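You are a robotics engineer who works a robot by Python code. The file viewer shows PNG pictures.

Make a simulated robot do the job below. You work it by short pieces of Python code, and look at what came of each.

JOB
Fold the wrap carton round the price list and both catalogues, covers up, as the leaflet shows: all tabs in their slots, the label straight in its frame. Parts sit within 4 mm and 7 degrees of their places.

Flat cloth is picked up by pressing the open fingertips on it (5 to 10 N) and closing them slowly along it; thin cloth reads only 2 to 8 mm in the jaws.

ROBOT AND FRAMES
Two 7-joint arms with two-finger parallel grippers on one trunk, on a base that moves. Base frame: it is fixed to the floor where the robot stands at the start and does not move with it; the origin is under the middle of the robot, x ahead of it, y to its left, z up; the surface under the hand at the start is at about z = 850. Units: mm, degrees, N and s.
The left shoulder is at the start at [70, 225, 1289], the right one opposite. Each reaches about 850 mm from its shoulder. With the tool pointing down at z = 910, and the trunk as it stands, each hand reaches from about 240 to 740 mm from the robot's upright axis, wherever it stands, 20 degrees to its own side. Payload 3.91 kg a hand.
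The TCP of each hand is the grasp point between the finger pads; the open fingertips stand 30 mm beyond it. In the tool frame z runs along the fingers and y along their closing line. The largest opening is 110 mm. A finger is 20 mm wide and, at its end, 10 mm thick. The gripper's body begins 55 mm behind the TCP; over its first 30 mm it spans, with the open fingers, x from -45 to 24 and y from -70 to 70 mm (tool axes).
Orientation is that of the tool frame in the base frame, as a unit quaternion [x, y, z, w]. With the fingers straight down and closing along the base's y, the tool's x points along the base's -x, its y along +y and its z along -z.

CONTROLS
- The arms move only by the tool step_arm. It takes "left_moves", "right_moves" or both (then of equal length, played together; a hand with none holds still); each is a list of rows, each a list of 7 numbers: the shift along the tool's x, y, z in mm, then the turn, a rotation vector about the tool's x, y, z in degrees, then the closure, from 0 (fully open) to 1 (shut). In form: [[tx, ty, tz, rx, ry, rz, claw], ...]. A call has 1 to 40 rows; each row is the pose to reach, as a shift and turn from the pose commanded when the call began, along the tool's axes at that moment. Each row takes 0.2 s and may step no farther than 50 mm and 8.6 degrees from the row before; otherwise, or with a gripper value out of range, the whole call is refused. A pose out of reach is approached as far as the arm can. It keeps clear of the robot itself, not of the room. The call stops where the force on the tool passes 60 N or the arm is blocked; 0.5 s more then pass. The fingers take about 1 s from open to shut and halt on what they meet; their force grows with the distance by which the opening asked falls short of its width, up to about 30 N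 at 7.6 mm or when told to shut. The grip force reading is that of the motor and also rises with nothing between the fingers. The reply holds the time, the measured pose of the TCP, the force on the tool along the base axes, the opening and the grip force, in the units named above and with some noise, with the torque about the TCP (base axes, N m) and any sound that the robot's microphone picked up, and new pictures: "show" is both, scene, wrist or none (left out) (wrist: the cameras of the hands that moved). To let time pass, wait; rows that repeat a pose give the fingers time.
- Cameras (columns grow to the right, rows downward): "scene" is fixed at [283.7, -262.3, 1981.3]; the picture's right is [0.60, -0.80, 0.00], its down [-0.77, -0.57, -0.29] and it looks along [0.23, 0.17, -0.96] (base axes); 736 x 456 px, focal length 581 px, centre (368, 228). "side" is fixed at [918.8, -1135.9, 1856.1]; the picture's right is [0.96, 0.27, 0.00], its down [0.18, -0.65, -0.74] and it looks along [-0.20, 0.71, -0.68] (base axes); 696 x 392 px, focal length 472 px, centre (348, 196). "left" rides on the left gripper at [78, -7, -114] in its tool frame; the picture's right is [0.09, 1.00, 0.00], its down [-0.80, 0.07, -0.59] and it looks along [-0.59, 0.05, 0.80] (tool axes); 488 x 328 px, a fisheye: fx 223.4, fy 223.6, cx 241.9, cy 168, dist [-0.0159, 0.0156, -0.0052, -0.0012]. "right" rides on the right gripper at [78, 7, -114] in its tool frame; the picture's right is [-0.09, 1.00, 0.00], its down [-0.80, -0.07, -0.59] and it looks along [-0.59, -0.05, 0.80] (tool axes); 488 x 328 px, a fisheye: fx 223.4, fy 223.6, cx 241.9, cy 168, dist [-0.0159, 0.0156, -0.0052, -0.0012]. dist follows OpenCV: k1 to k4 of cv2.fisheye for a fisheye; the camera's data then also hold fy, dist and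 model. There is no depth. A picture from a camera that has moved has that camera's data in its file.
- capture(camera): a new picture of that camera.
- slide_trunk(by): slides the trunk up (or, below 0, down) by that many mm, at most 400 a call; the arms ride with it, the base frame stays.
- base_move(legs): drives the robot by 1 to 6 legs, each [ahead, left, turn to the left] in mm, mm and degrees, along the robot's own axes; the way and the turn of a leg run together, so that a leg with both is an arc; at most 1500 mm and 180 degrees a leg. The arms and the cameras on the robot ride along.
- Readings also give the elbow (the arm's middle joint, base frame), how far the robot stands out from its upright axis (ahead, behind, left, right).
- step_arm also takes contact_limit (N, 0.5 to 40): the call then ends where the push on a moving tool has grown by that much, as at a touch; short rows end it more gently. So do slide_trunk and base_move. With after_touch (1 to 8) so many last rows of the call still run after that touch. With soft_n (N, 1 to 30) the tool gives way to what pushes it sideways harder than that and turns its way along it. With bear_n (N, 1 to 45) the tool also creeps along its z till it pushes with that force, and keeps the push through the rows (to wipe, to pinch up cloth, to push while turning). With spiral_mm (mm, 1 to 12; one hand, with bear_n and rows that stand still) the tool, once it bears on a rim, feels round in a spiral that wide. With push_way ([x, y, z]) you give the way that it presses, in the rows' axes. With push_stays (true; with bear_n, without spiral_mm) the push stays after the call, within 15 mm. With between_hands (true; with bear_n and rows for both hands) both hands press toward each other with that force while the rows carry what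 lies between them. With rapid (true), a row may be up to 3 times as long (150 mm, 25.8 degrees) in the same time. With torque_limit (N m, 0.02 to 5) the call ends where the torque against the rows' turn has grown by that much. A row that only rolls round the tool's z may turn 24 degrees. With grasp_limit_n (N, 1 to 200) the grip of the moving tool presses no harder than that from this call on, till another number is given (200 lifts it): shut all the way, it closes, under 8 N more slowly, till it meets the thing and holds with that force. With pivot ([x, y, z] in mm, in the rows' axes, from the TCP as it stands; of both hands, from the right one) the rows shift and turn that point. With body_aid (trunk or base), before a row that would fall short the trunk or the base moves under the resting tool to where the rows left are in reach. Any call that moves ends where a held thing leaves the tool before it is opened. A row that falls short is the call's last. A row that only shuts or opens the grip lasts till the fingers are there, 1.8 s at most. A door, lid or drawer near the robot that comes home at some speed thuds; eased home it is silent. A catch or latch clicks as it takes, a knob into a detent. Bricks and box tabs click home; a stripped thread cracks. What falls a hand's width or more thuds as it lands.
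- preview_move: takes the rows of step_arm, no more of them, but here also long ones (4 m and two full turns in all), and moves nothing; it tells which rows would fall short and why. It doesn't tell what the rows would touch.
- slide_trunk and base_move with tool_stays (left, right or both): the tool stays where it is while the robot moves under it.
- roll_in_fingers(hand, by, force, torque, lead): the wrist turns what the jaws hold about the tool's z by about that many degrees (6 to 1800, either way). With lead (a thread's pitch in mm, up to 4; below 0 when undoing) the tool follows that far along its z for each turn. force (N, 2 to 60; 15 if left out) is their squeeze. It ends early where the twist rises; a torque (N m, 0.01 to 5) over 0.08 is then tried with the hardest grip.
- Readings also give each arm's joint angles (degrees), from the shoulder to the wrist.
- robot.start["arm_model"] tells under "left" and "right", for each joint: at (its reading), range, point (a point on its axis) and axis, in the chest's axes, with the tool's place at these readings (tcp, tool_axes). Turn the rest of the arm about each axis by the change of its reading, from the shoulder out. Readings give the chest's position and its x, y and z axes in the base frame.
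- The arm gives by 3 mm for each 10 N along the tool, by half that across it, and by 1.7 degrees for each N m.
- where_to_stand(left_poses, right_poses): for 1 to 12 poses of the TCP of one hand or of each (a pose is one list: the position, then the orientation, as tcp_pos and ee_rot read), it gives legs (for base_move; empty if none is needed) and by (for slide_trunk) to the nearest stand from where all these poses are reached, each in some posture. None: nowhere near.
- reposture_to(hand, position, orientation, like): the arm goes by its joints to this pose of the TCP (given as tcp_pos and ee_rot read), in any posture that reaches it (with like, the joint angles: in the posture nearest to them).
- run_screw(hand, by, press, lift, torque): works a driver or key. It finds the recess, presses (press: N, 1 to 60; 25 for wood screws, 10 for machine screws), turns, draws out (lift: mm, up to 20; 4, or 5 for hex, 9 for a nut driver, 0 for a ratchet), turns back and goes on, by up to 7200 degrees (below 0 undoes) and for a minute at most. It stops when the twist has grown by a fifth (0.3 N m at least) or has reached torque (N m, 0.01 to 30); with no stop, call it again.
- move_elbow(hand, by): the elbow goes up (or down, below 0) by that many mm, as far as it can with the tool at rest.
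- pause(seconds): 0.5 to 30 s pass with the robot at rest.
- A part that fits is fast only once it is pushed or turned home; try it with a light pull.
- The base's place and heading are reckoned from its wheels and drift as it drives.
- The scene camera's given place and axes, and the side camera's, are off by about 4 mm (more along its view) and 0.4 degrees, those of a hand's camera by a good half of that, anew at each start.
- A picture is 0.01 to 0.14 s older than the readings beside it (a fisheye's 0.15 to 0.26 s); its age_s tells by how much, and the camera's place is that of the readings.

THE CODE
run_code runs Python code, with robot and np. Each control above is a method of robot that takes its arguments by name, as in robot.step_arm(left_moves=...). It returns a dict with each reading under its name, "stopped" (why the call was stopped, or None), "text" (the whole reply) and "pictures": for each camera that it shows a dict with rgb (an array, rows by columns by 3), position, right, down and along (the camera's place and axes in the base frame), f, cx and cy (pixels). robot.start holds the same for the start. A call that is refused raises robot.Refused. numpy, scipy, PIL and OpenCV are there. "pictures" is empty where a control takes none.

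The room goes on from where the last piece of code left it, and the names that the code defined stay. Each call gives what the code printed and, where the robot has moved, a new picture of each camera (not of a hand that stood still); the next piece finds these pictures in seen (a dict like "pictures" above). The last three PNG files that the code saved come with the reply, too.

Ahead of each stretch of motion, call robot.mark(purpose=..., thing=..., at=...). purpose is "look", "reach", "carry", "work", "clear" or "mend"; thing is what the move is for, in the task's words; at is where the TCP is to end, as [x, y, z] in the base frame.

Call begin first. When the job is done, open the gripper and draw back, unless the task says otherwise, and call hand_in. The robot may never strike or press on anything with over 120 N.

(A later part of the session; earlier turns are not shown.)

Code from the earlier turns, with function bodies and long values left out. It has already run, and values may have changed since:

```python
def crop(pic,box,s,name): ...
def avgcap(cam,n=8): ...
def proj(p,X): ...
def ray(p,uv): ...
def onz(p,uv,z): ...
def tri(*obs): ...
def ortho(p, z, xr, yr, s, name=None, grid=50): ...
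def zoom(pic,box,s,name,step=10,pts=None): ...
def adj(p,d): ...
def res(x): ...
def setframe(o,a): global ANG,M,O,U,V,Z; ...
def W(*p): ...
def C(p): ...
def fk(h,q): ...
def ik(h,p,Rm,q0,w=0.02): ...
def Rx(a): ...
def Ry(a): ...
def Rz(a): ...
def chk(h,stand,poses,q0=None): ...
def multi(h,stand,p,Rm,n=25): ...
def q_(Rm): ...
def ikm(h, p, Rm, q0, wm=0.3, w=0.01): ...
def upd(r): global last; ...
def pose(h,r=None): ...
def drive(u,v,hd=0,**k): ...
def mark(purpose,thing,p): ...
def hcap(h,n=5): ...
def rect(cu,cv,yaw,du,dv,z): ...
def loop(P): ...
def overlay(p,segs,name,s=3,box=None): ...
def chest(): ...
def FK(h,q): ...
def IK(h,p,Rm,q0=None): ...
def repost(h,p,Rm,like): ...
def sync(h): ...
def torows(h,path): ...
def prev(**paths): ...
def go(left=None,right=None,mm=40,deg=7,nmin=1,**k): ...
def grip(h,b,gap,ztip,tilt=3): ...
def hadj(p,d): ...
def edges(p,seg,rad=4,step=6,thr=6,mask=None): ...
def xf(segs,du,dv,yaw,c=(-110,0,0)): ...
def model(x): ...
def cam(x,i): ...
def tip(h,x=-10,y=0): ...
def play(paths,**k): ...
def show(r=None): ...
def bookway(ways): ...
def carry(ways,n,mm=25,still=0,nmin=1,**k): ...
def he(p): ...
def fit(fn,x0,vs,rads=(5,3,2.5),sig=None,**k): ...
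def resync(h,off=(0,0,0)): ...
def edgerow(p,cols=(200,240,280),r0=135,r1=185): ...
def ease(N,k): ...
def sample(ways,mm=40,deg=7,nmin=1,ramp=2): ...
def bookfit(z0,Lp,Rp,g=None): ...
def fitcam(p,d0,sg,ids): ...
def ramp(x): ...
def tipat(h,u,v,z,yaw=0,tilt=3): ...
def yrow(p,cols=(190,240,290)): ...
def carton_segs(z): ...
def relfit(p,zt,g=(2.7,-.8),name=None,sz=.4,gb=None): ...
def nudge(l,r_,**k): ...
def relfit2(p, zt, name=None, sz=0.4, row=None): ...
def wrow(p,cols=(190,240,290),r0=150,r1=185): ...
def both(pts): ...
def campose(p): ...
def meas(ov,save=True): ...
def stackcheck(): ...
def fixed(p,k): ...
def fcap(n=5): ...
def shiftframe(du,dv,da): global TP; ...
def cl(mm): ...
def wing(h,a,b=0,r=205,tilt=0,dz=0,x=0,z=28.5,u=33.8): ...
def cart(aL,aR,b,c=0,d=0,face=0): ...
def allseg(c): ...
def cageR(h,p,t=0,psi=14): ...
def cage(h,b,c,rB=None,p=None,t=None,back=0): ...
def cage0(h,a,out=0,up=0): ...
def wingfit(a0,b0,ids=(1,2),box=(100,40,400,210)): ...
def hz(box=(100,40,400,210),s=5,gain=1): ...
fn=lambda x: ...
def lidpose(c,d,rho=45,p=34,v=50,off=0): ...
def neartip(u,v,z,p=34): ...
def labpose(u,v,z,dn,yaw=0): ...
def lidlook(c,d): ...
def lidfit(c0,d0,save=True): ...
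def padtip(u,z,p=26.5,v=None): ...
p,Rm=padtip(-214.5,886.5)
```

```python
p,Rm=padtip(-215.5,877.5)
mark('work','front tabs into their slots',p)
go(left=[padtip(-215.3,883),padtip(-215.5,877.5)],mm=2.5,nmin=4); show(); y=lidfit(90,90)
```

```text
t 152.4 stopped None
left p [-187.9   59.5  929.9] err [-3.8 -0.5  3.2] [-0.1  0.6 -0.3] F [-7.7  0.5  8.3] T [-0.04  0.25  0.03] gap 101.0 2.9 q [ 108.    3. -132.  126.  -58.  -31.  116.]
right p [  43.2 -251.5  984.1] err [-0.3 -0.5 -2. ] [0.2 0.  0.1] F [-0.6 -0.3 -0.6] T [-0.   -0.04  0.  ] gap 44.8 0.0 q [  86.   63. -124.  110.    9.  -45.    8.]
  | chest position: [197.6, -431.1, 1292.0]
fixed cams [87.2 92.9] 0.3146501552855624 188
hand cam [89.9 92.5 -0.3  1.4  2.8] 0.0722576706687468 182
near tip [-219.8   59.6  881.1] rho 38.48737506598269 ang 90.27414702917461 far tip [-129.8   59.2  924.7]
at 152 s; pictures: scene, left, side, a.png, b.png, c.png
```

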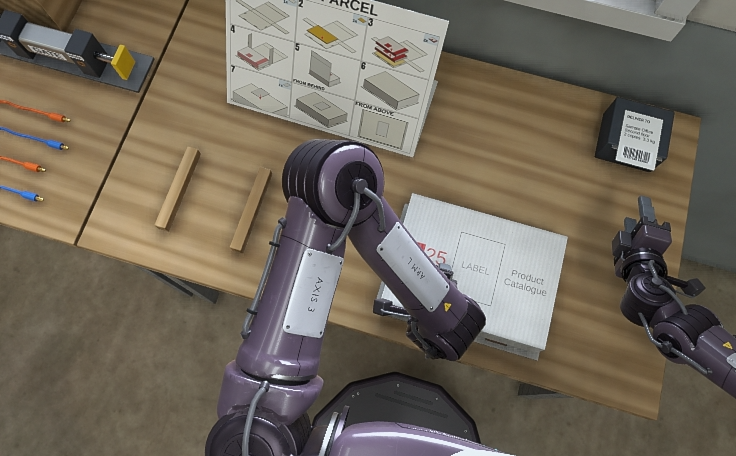

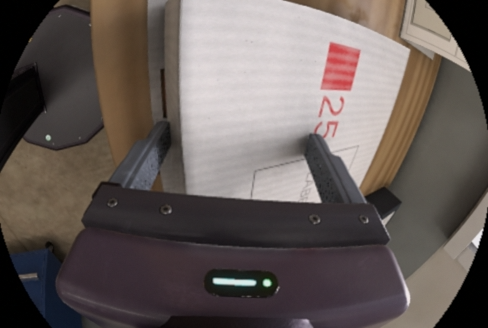

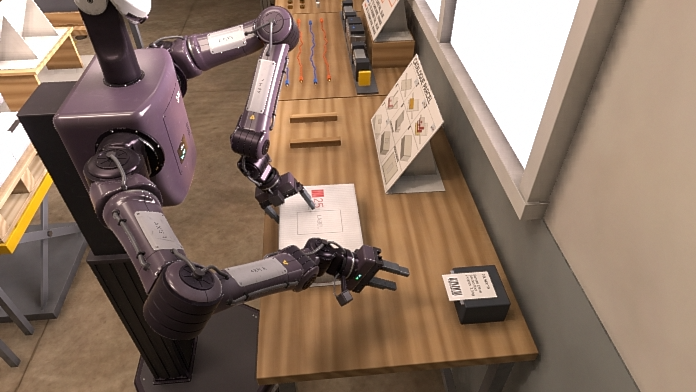

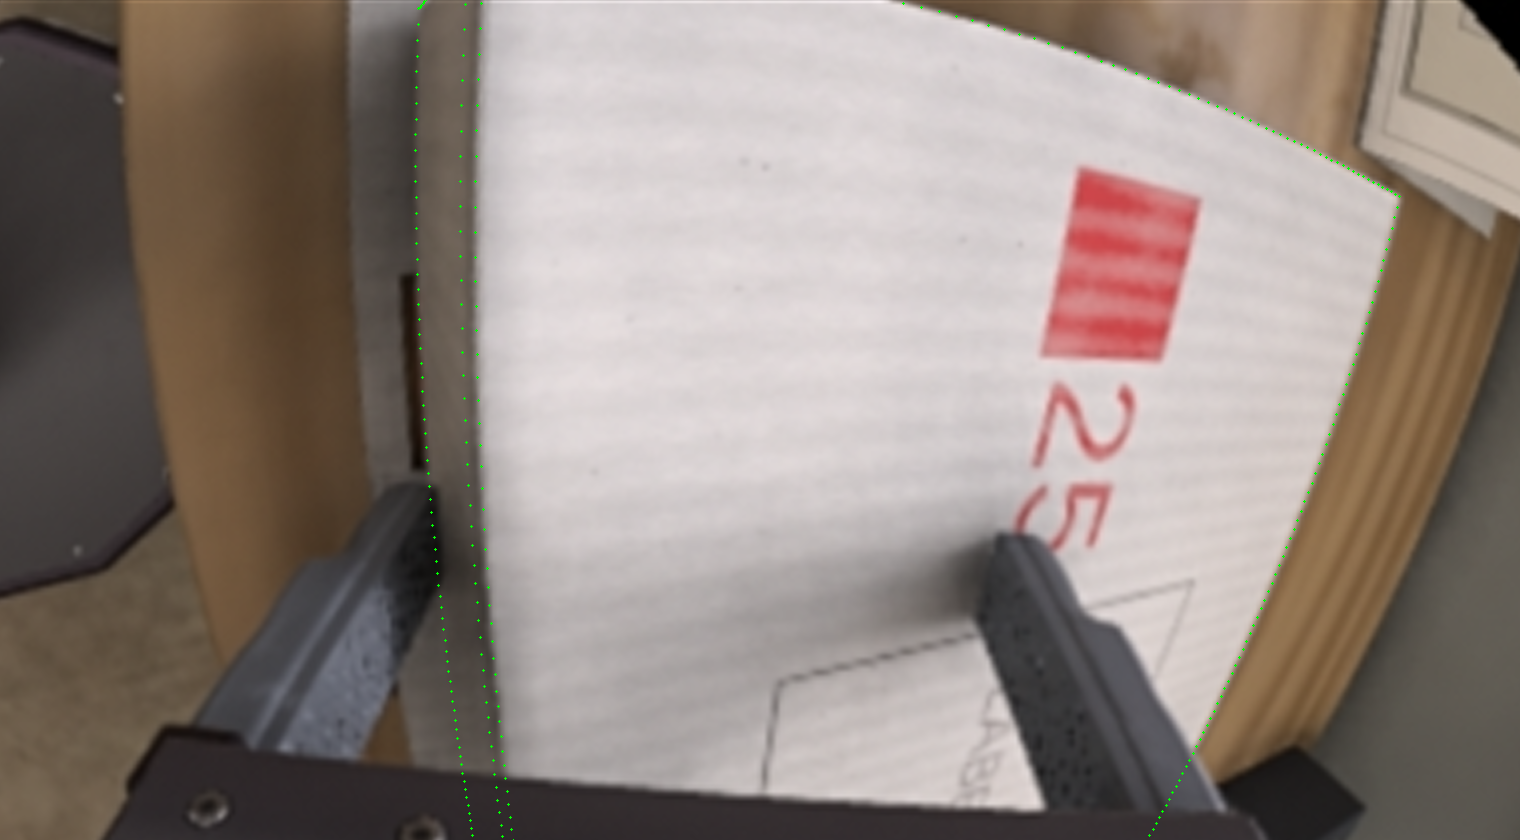

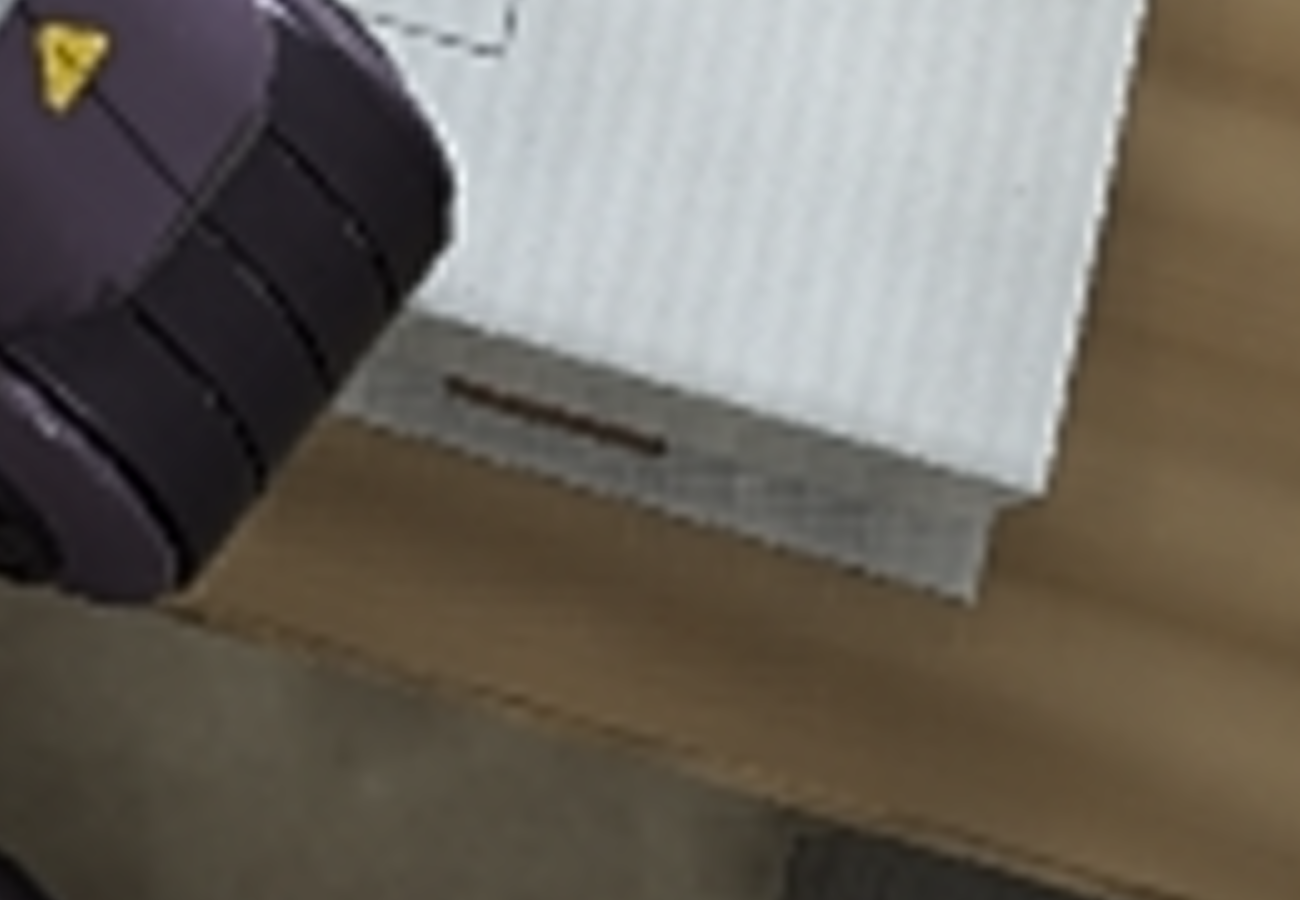

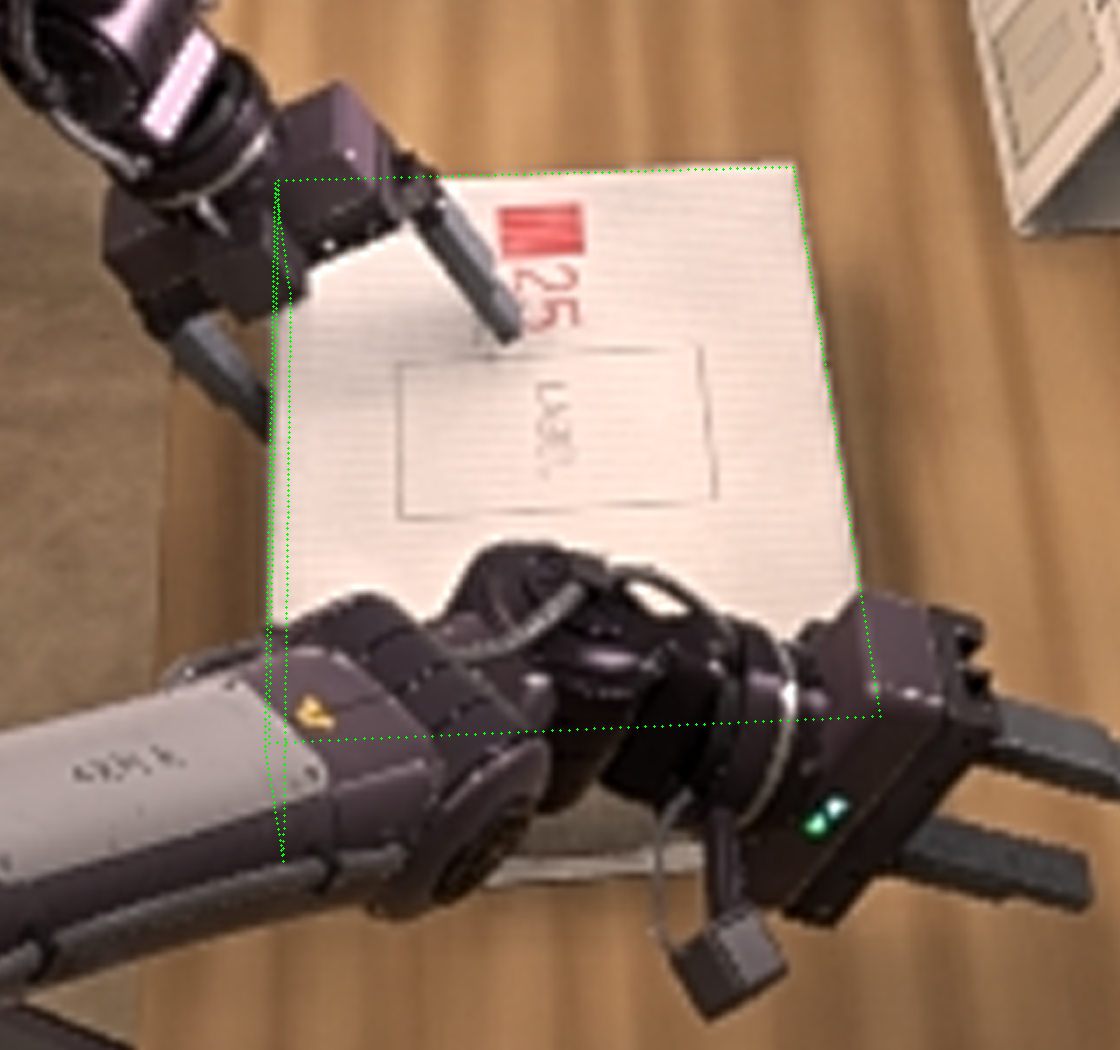

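```python
p,Rm=padtip(-218.3,875)
mark('work','front tabs into their slots',p)
go(left=[padtip(-218,877.5),padtip(-218.3,875)],mm=1.5,nmin=4); show(); y=lidfit(90,90)
```

```text
t 153.7 stopped None
left p [-189.1   58.8  927.8] err [-2.2 -1.2  3.6] [-0.3 -0.4 -0.4] F [-2.6  2.2 12.5] T [ 0.03 -0.09  0.07] gap 101.3 5.0 q [ 107.    3. -132.  126.  -58.  -32.  118.]
right p [  43.6 -251.7  984. ] err [ 0.1 -0.7 -2.1] [0.2 0.  0.1] F [-0.3 -0.3 -0.9] T [-0.02  0.01 -0.01] gap 44.8 0.1 q [  86.   63. -124.  110.    9.  -45.    8.]
  | chest position: [198.1, -431.0, 1291.9]
fixed cams [87.1 93. ] 0.2802920543684368 182
hand cam [89.8 92.6 -0.5  1.8  4.8] 0.0718886473685028 180
near tip [-220.2   58.8  878.4] rho 41.57729284442878 ang 89.72792426236569 far tip [-131.    58.4  923.6]
at 154 s; pictures: scene, side, a.png, b.png, c.png
```

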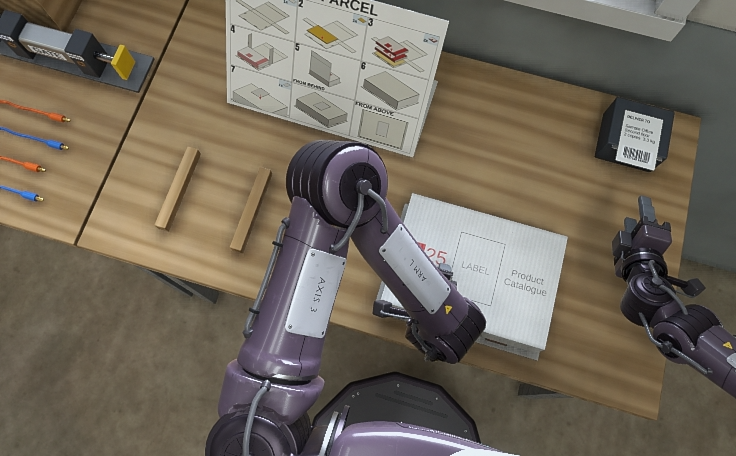

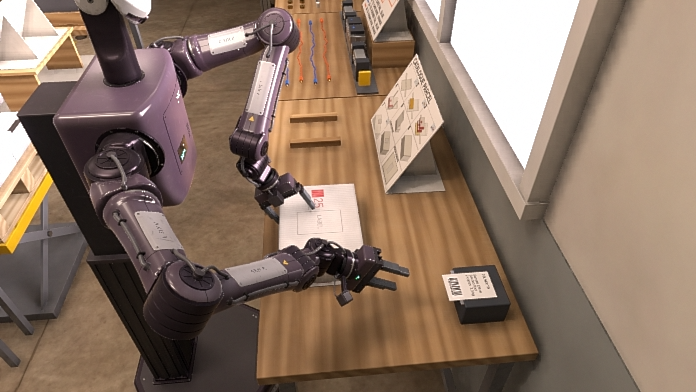

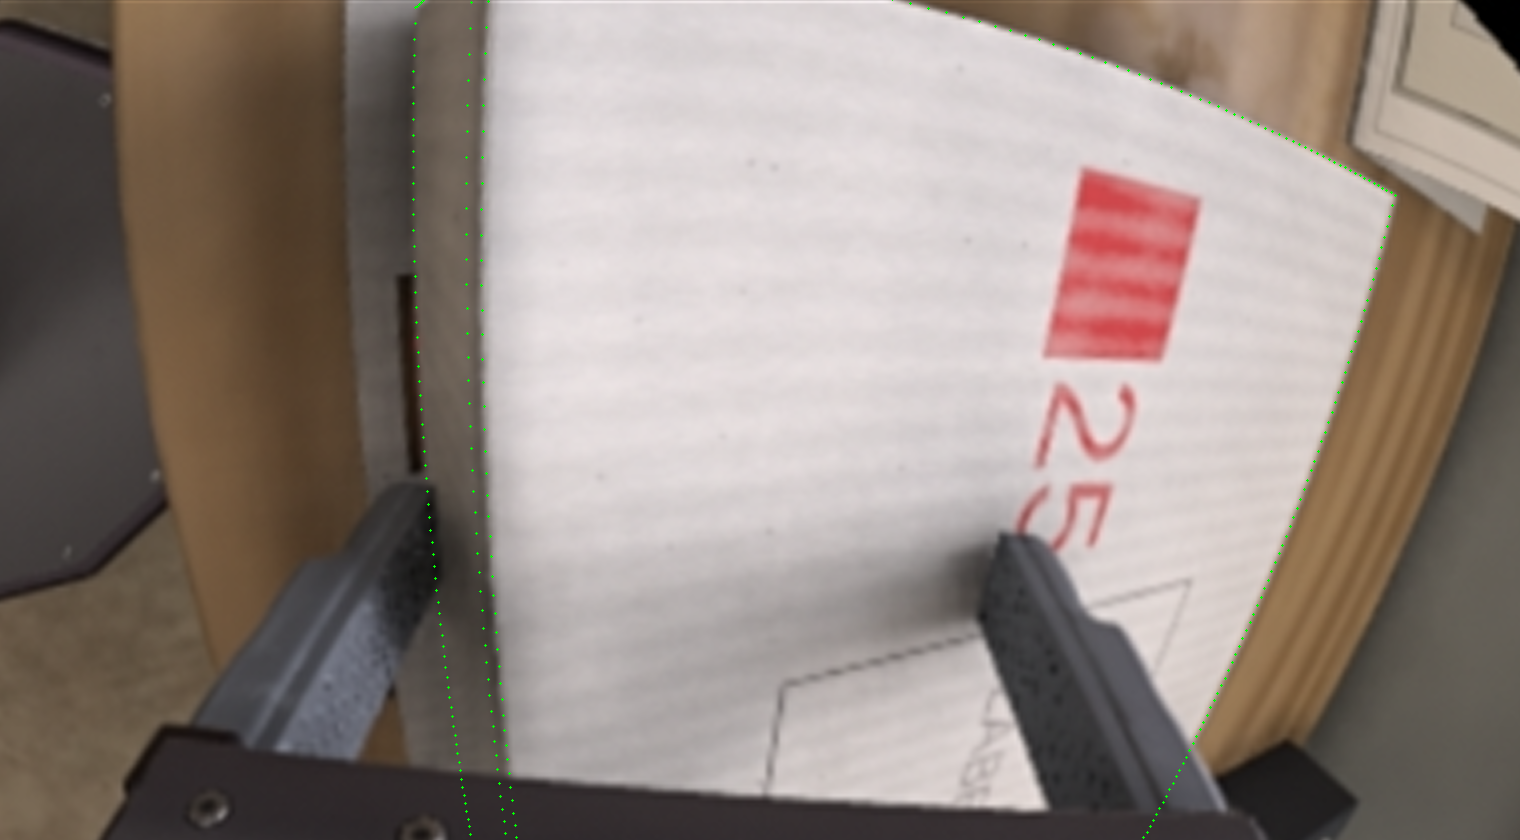

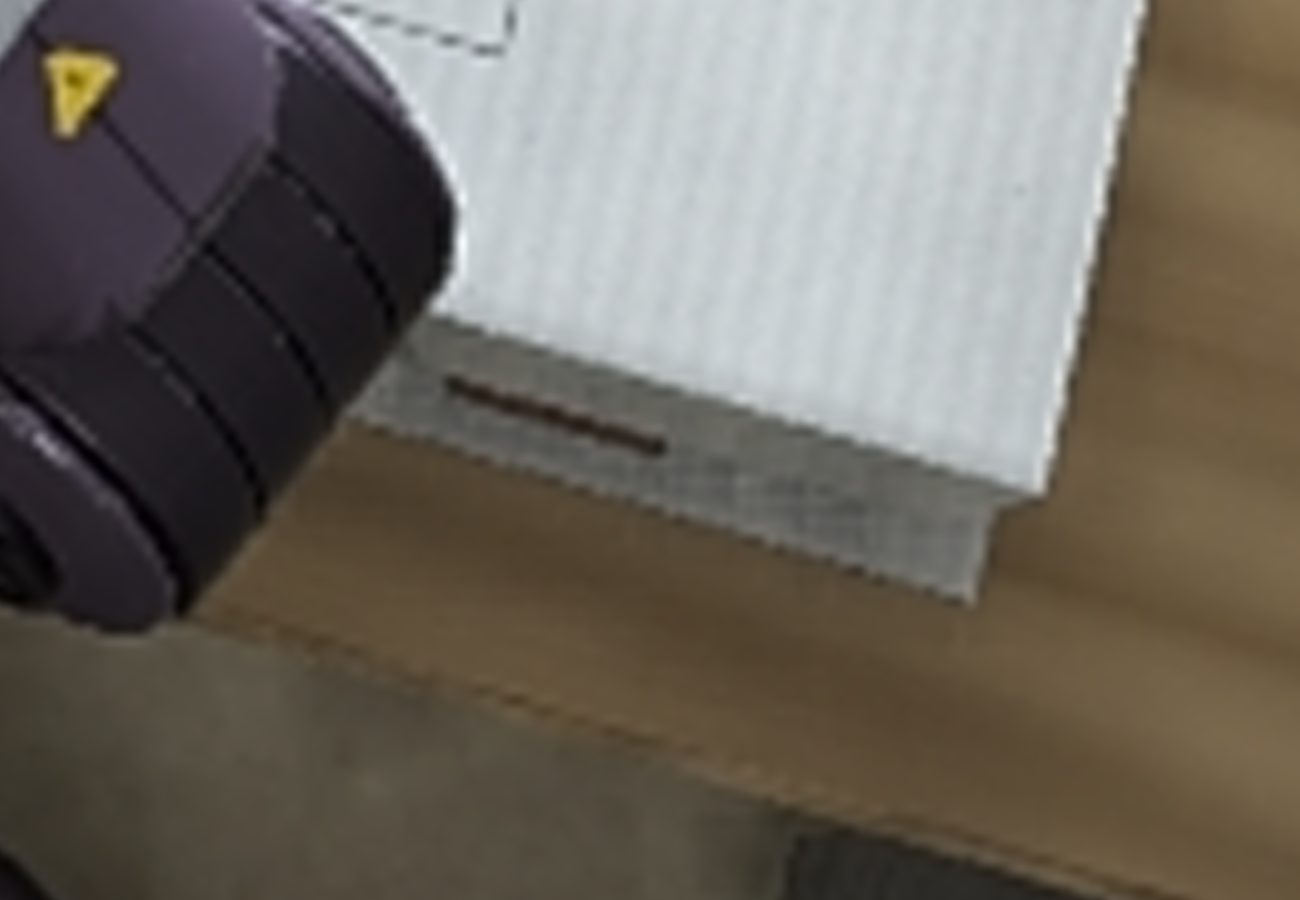

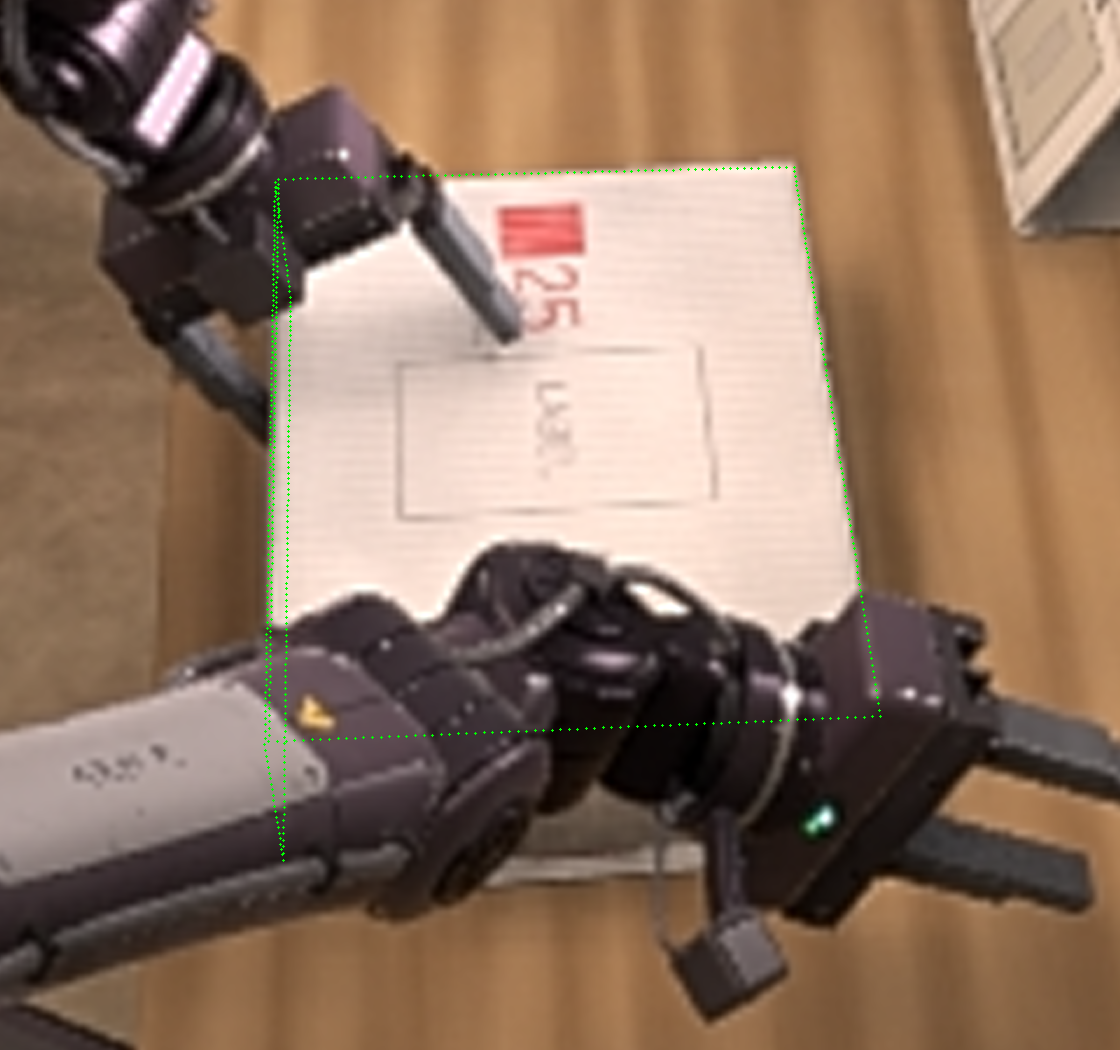

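```python
p,Rm=padtip(-218.5,880.5)
mark('work','front tabs into their slots',p)
go(left=[padtip(-218.5,880.5)],mm=2,nmin=3); show(); y=lidfit(90,90)
```

```text
t 155.0 stopped None
left p [-188.5   58.8  929.6] err [-1.4 -1.2 -0.1] [-0.2 -0.  -0.3] F [-2.7 -0.8  0.8] T [-0.03 -0.01  0.07] gap 101.2 4.6 q [ 108.    3. -132.  127.  -58.  -32.  117.]
right p [  43.6 -251.6  984.1] err [ 0.1 -0.6 -2. ] [0.2 0.  0.1] F [-0.4  0.   0.3] T [0.04 0.01 0.01] gap 44.8 0.1 q [  86.   63. -124.  111.    9.  -45.    8.]
  | chest position: [199.6, -431.4, 1291.9]
fixed cams [86.6 92.9] 0.2655407287297466 174
hand cam [89.8 91.6  0.3  1.6  3.7] 0.0946180047652928 182
near tip [-219.8   58.8  880.4] rho 39.37676129432589 ang 90.21797966056405 far tip [-130.4   58.4  925.1]
at 155 s; pictures: scene, side, a.png, b.png, c.png
```

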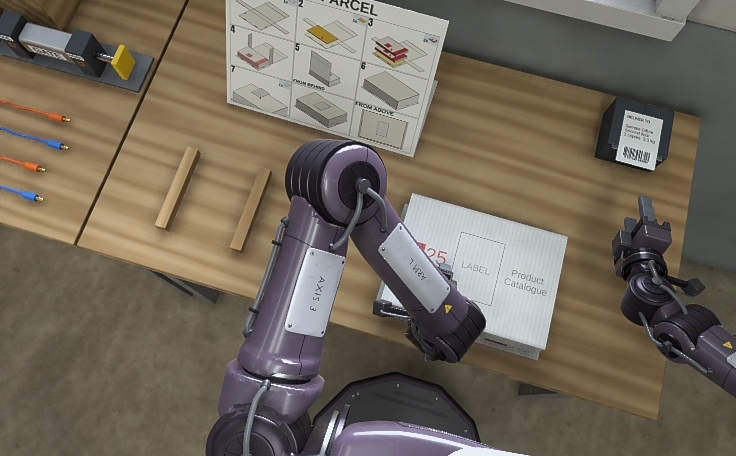

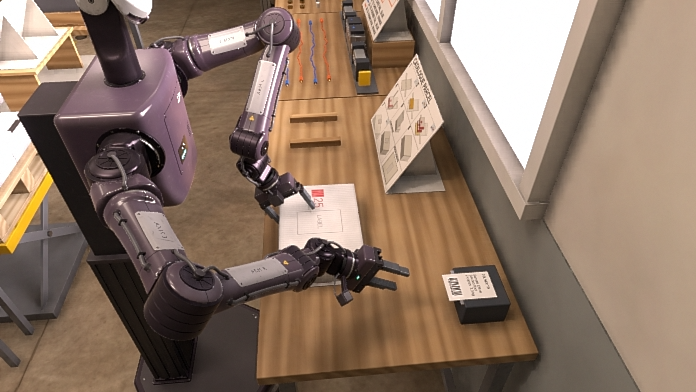

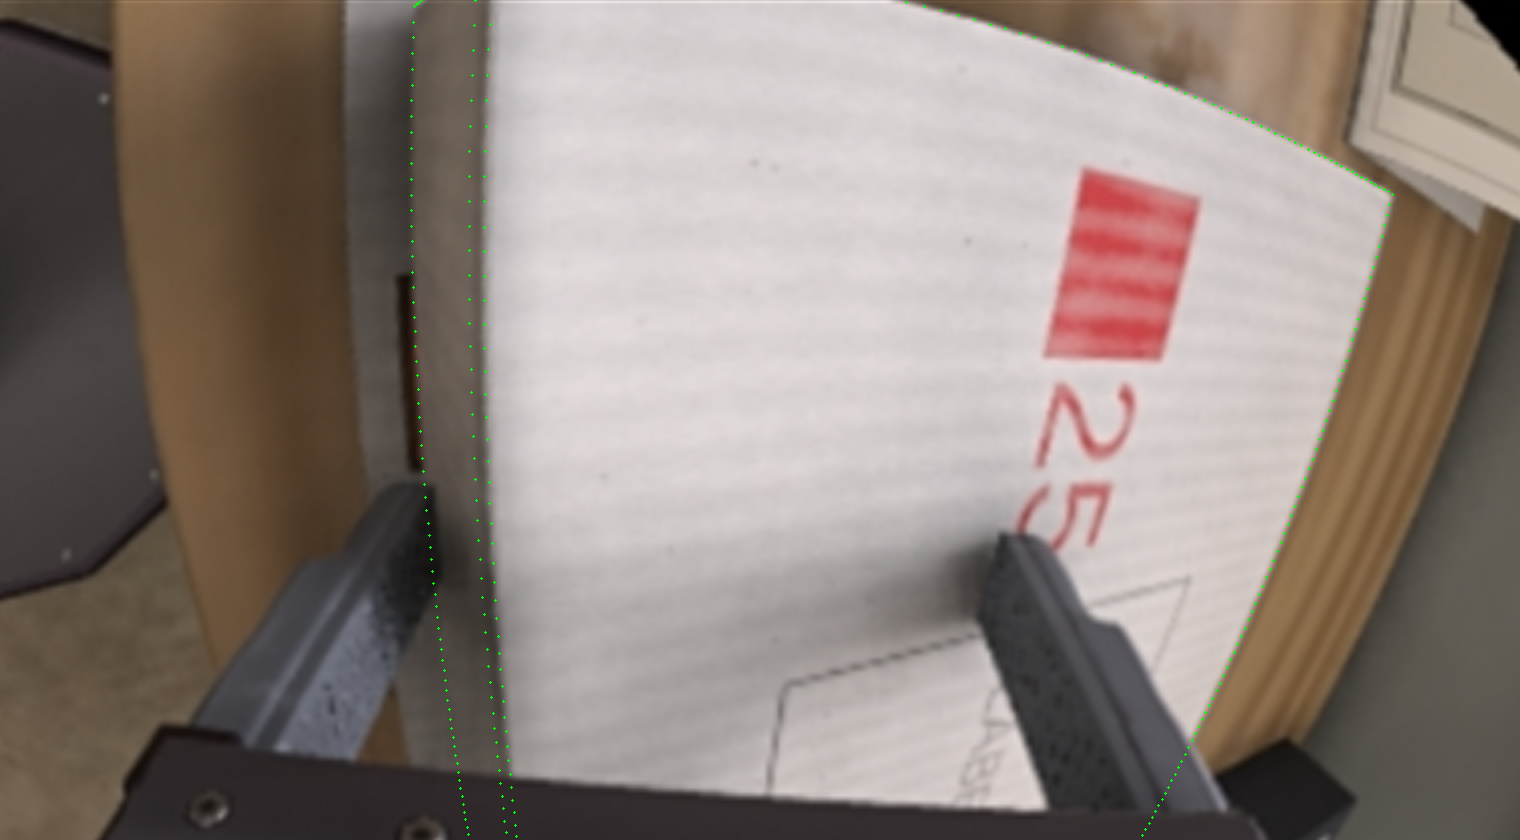

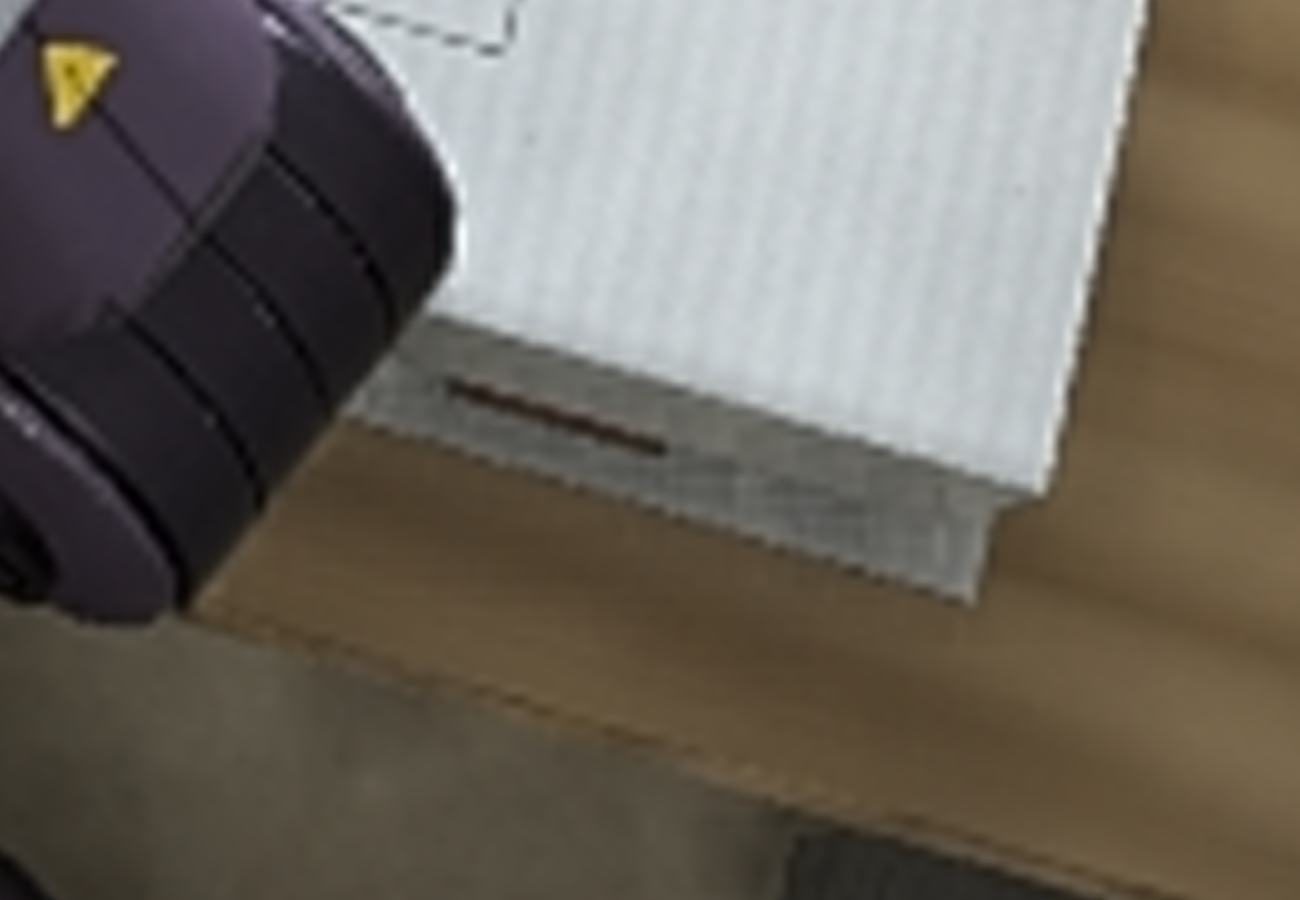

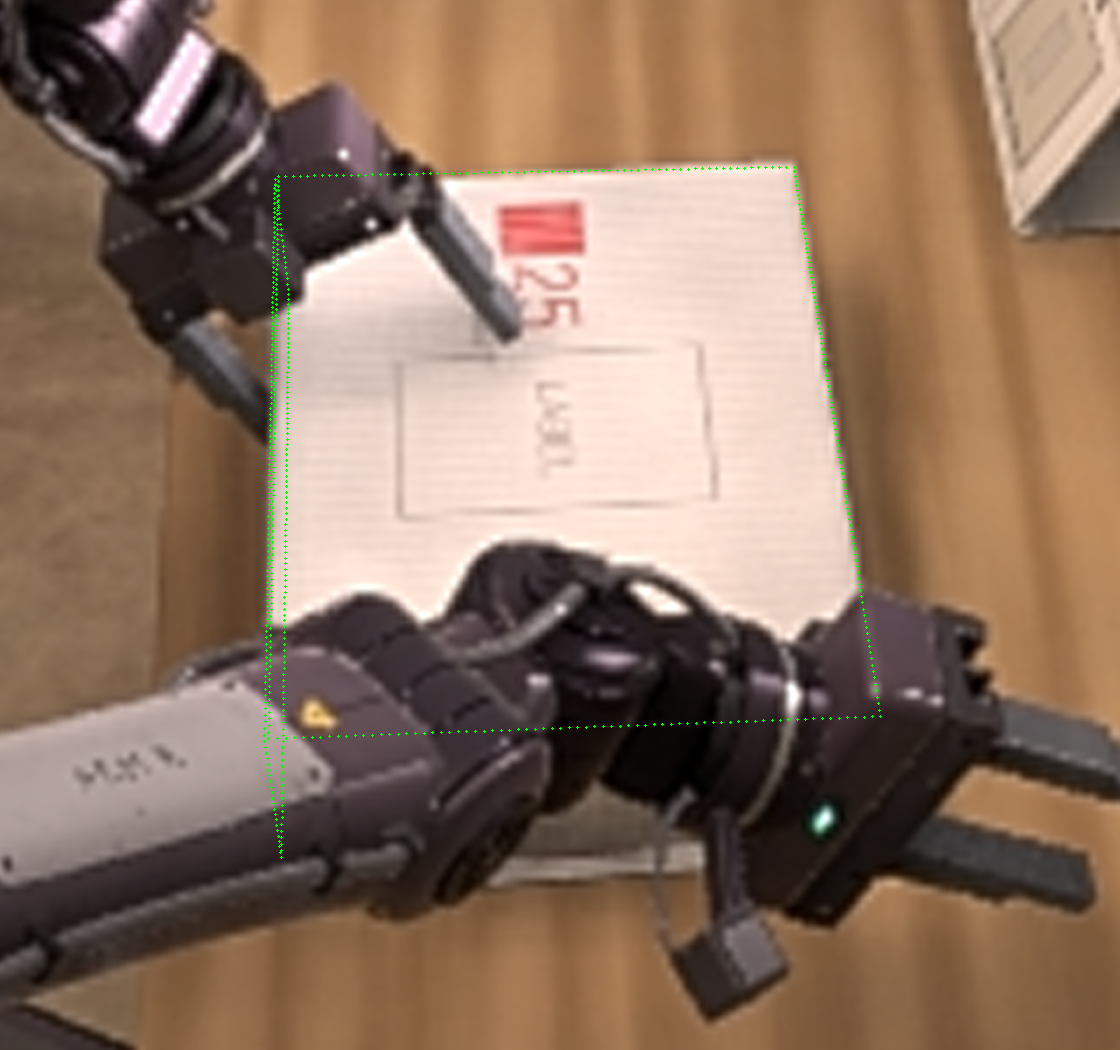

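```python
p,Rm=padtip(-220.2,874.5)
mark('work','front tabs into their slots',p)
go(left=[padtip(-220.2,880.5),padtip(-220.2,879),padtip(-220.2,874.5)],mm=1.5,nmin=5); show(); y=lidfit(90,90)
```

```text
t 156.6 stopped None
left p [-189.5   59.6  924.5] err [-0.7 -0.4  0.8] [-0.2 -0.6 -0.4] F [-2.6 -1.8  8.2] T [ 0.02 -0.29 -0.03] gap 101.2 4.6 q [ 107.    2. -132.  126.  -59.  -33.  118.]
right p [  43.7 -251.7  983.8] err [ 0.2 -0.7 -2.3] [0.2 0.  0.1] F [-0.6 -0.4 -0.2] T [-0.03 -0.03  0.01] gap 44.8 0.1 q [  86.   63. -124.  110.    9.  -45.    8.]
  | chest position: [199.6, -431.5, 1292.0]
  | heard: click, click
fixed cams [87.8 91.8] 0.2506097310003008 171
hand cam [90.3 91.   0.2  0.8  2.9] 0.07555055121944226 183
near tip [-220.3   59.6  875. ] rho 42.84720352003803 ang 89.54723467267682 far tip [-131.3   59.2  920.6]
at 157 s; pictures: scene, left, side, a.png, b.png, c.png
```

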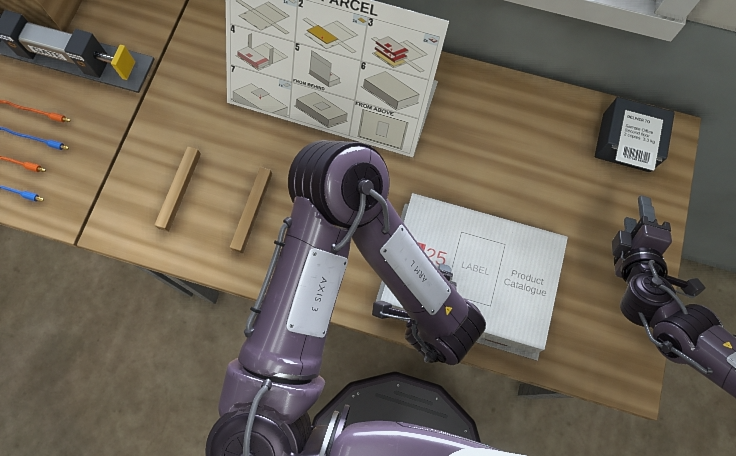

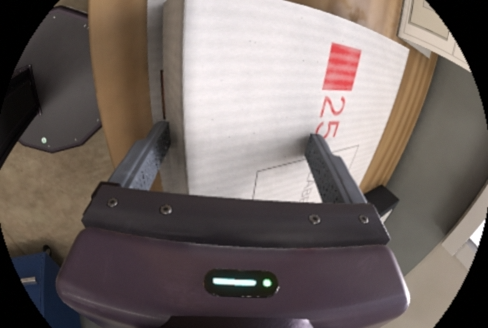

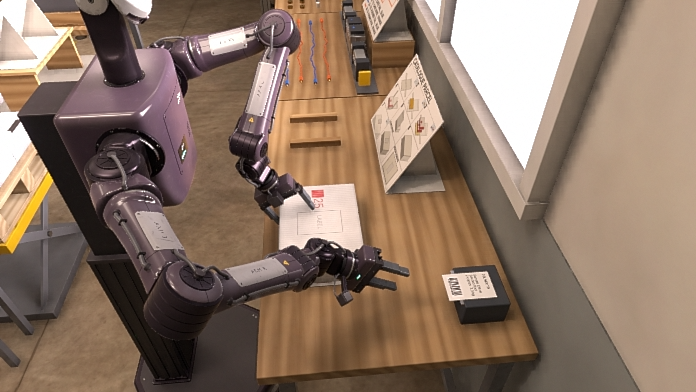

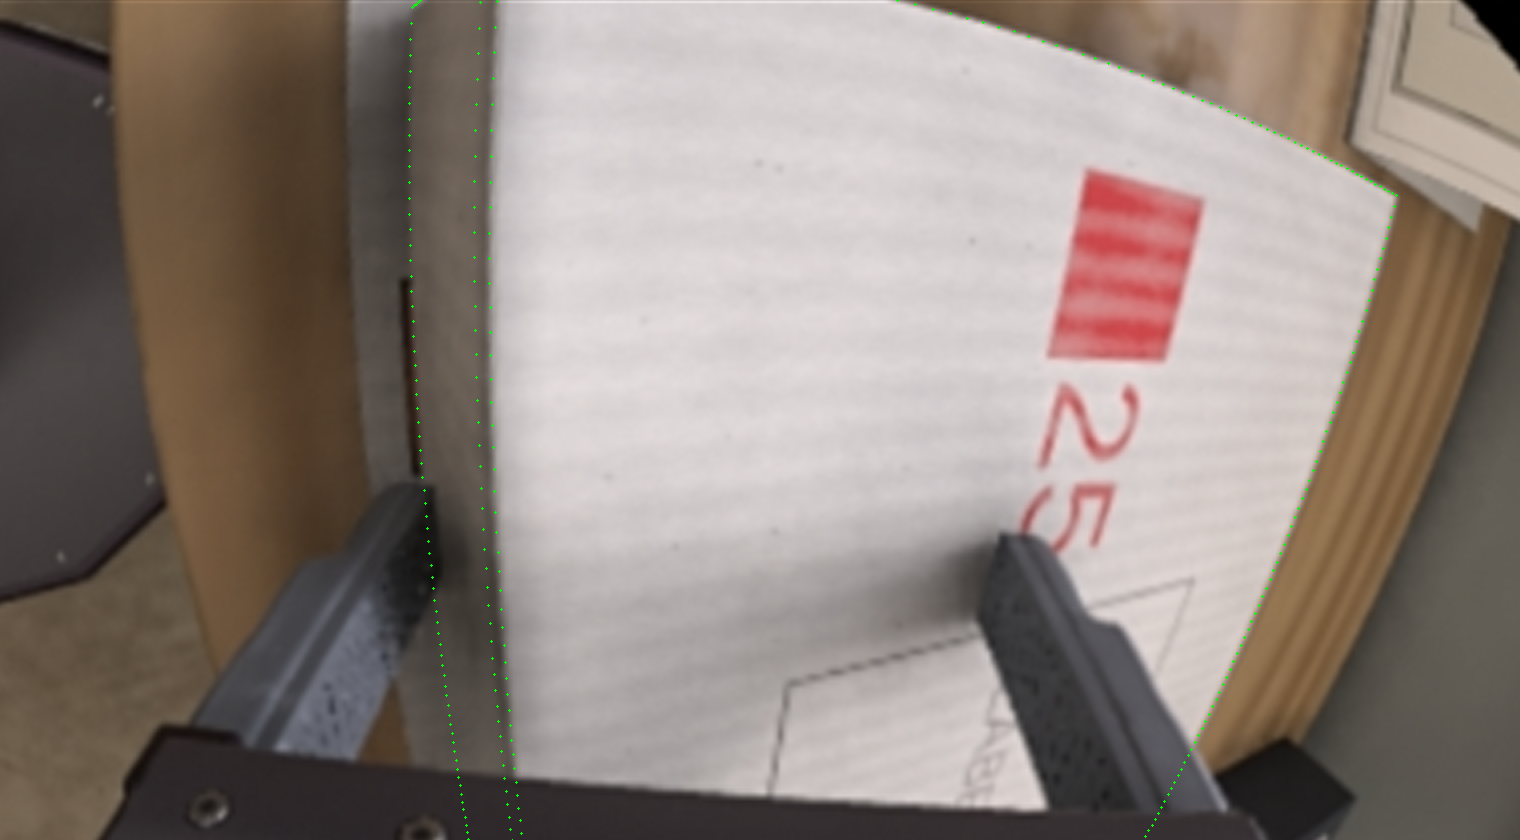

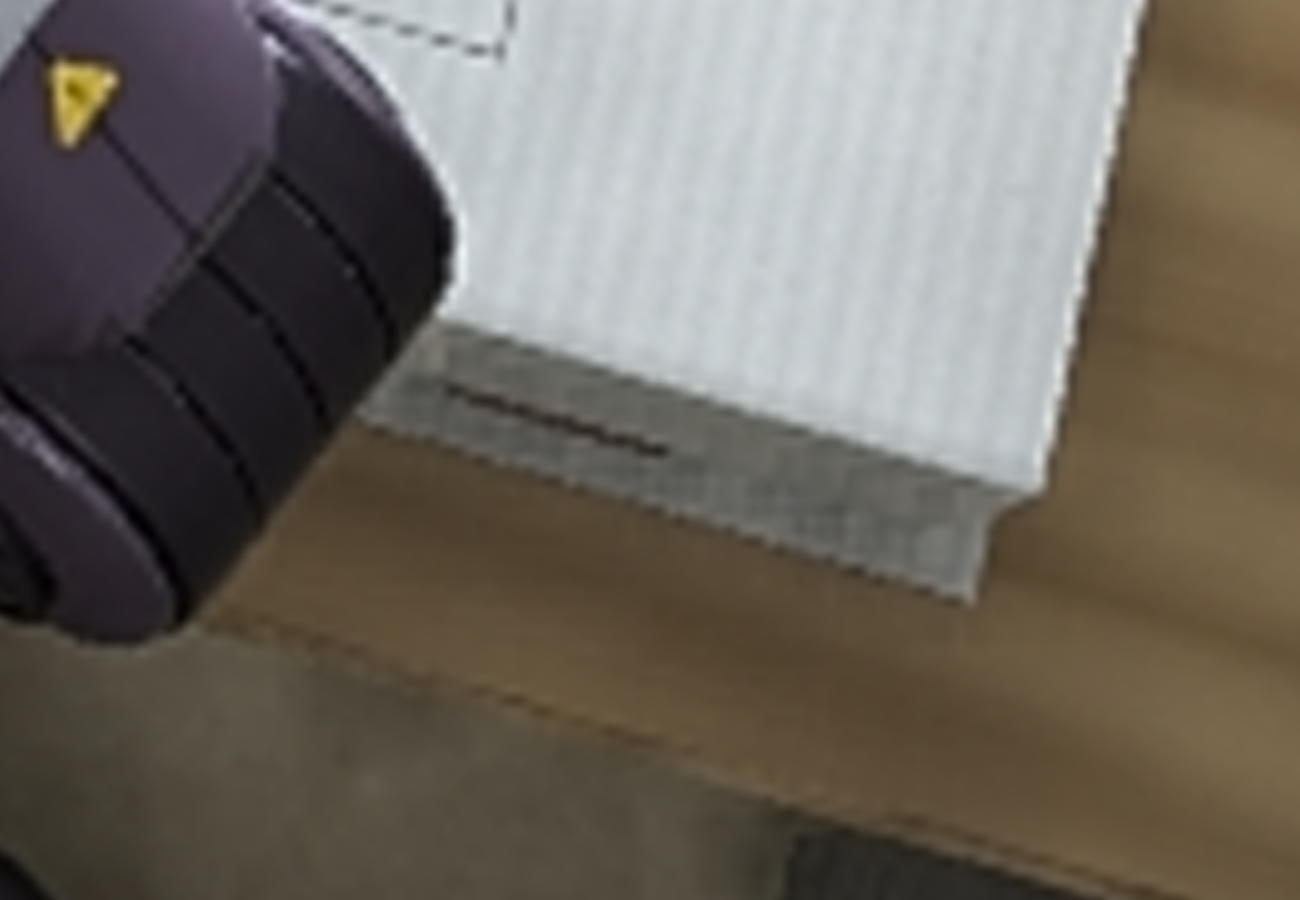

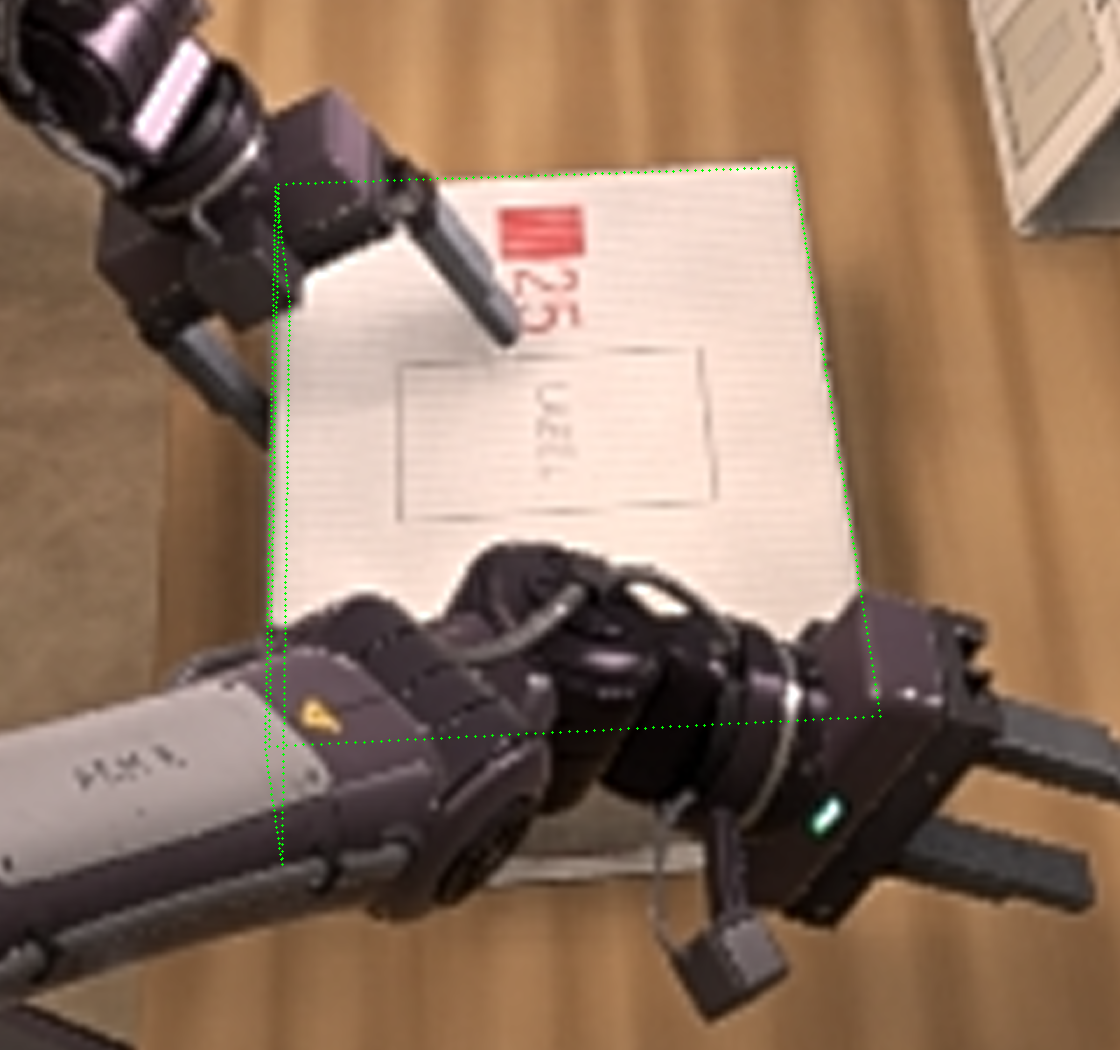

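```python
S2,D2=fcap(); zoom(S2,(220,55,440,165),7,'a.png',step=0)
pr=hcap('right'); zoom(pr,(120,20,360,200),6,'b.png',step=20)
zoom(S2,(430,215,530,320),10,'c.png',step=10)
print(S2['position'],D2['position'])
```

```text
[ 287.  -271.5 1982.1] [  916.5 -1142.7  1855.5]
at 157 s; pictures: a.png, b.png, c.png
```

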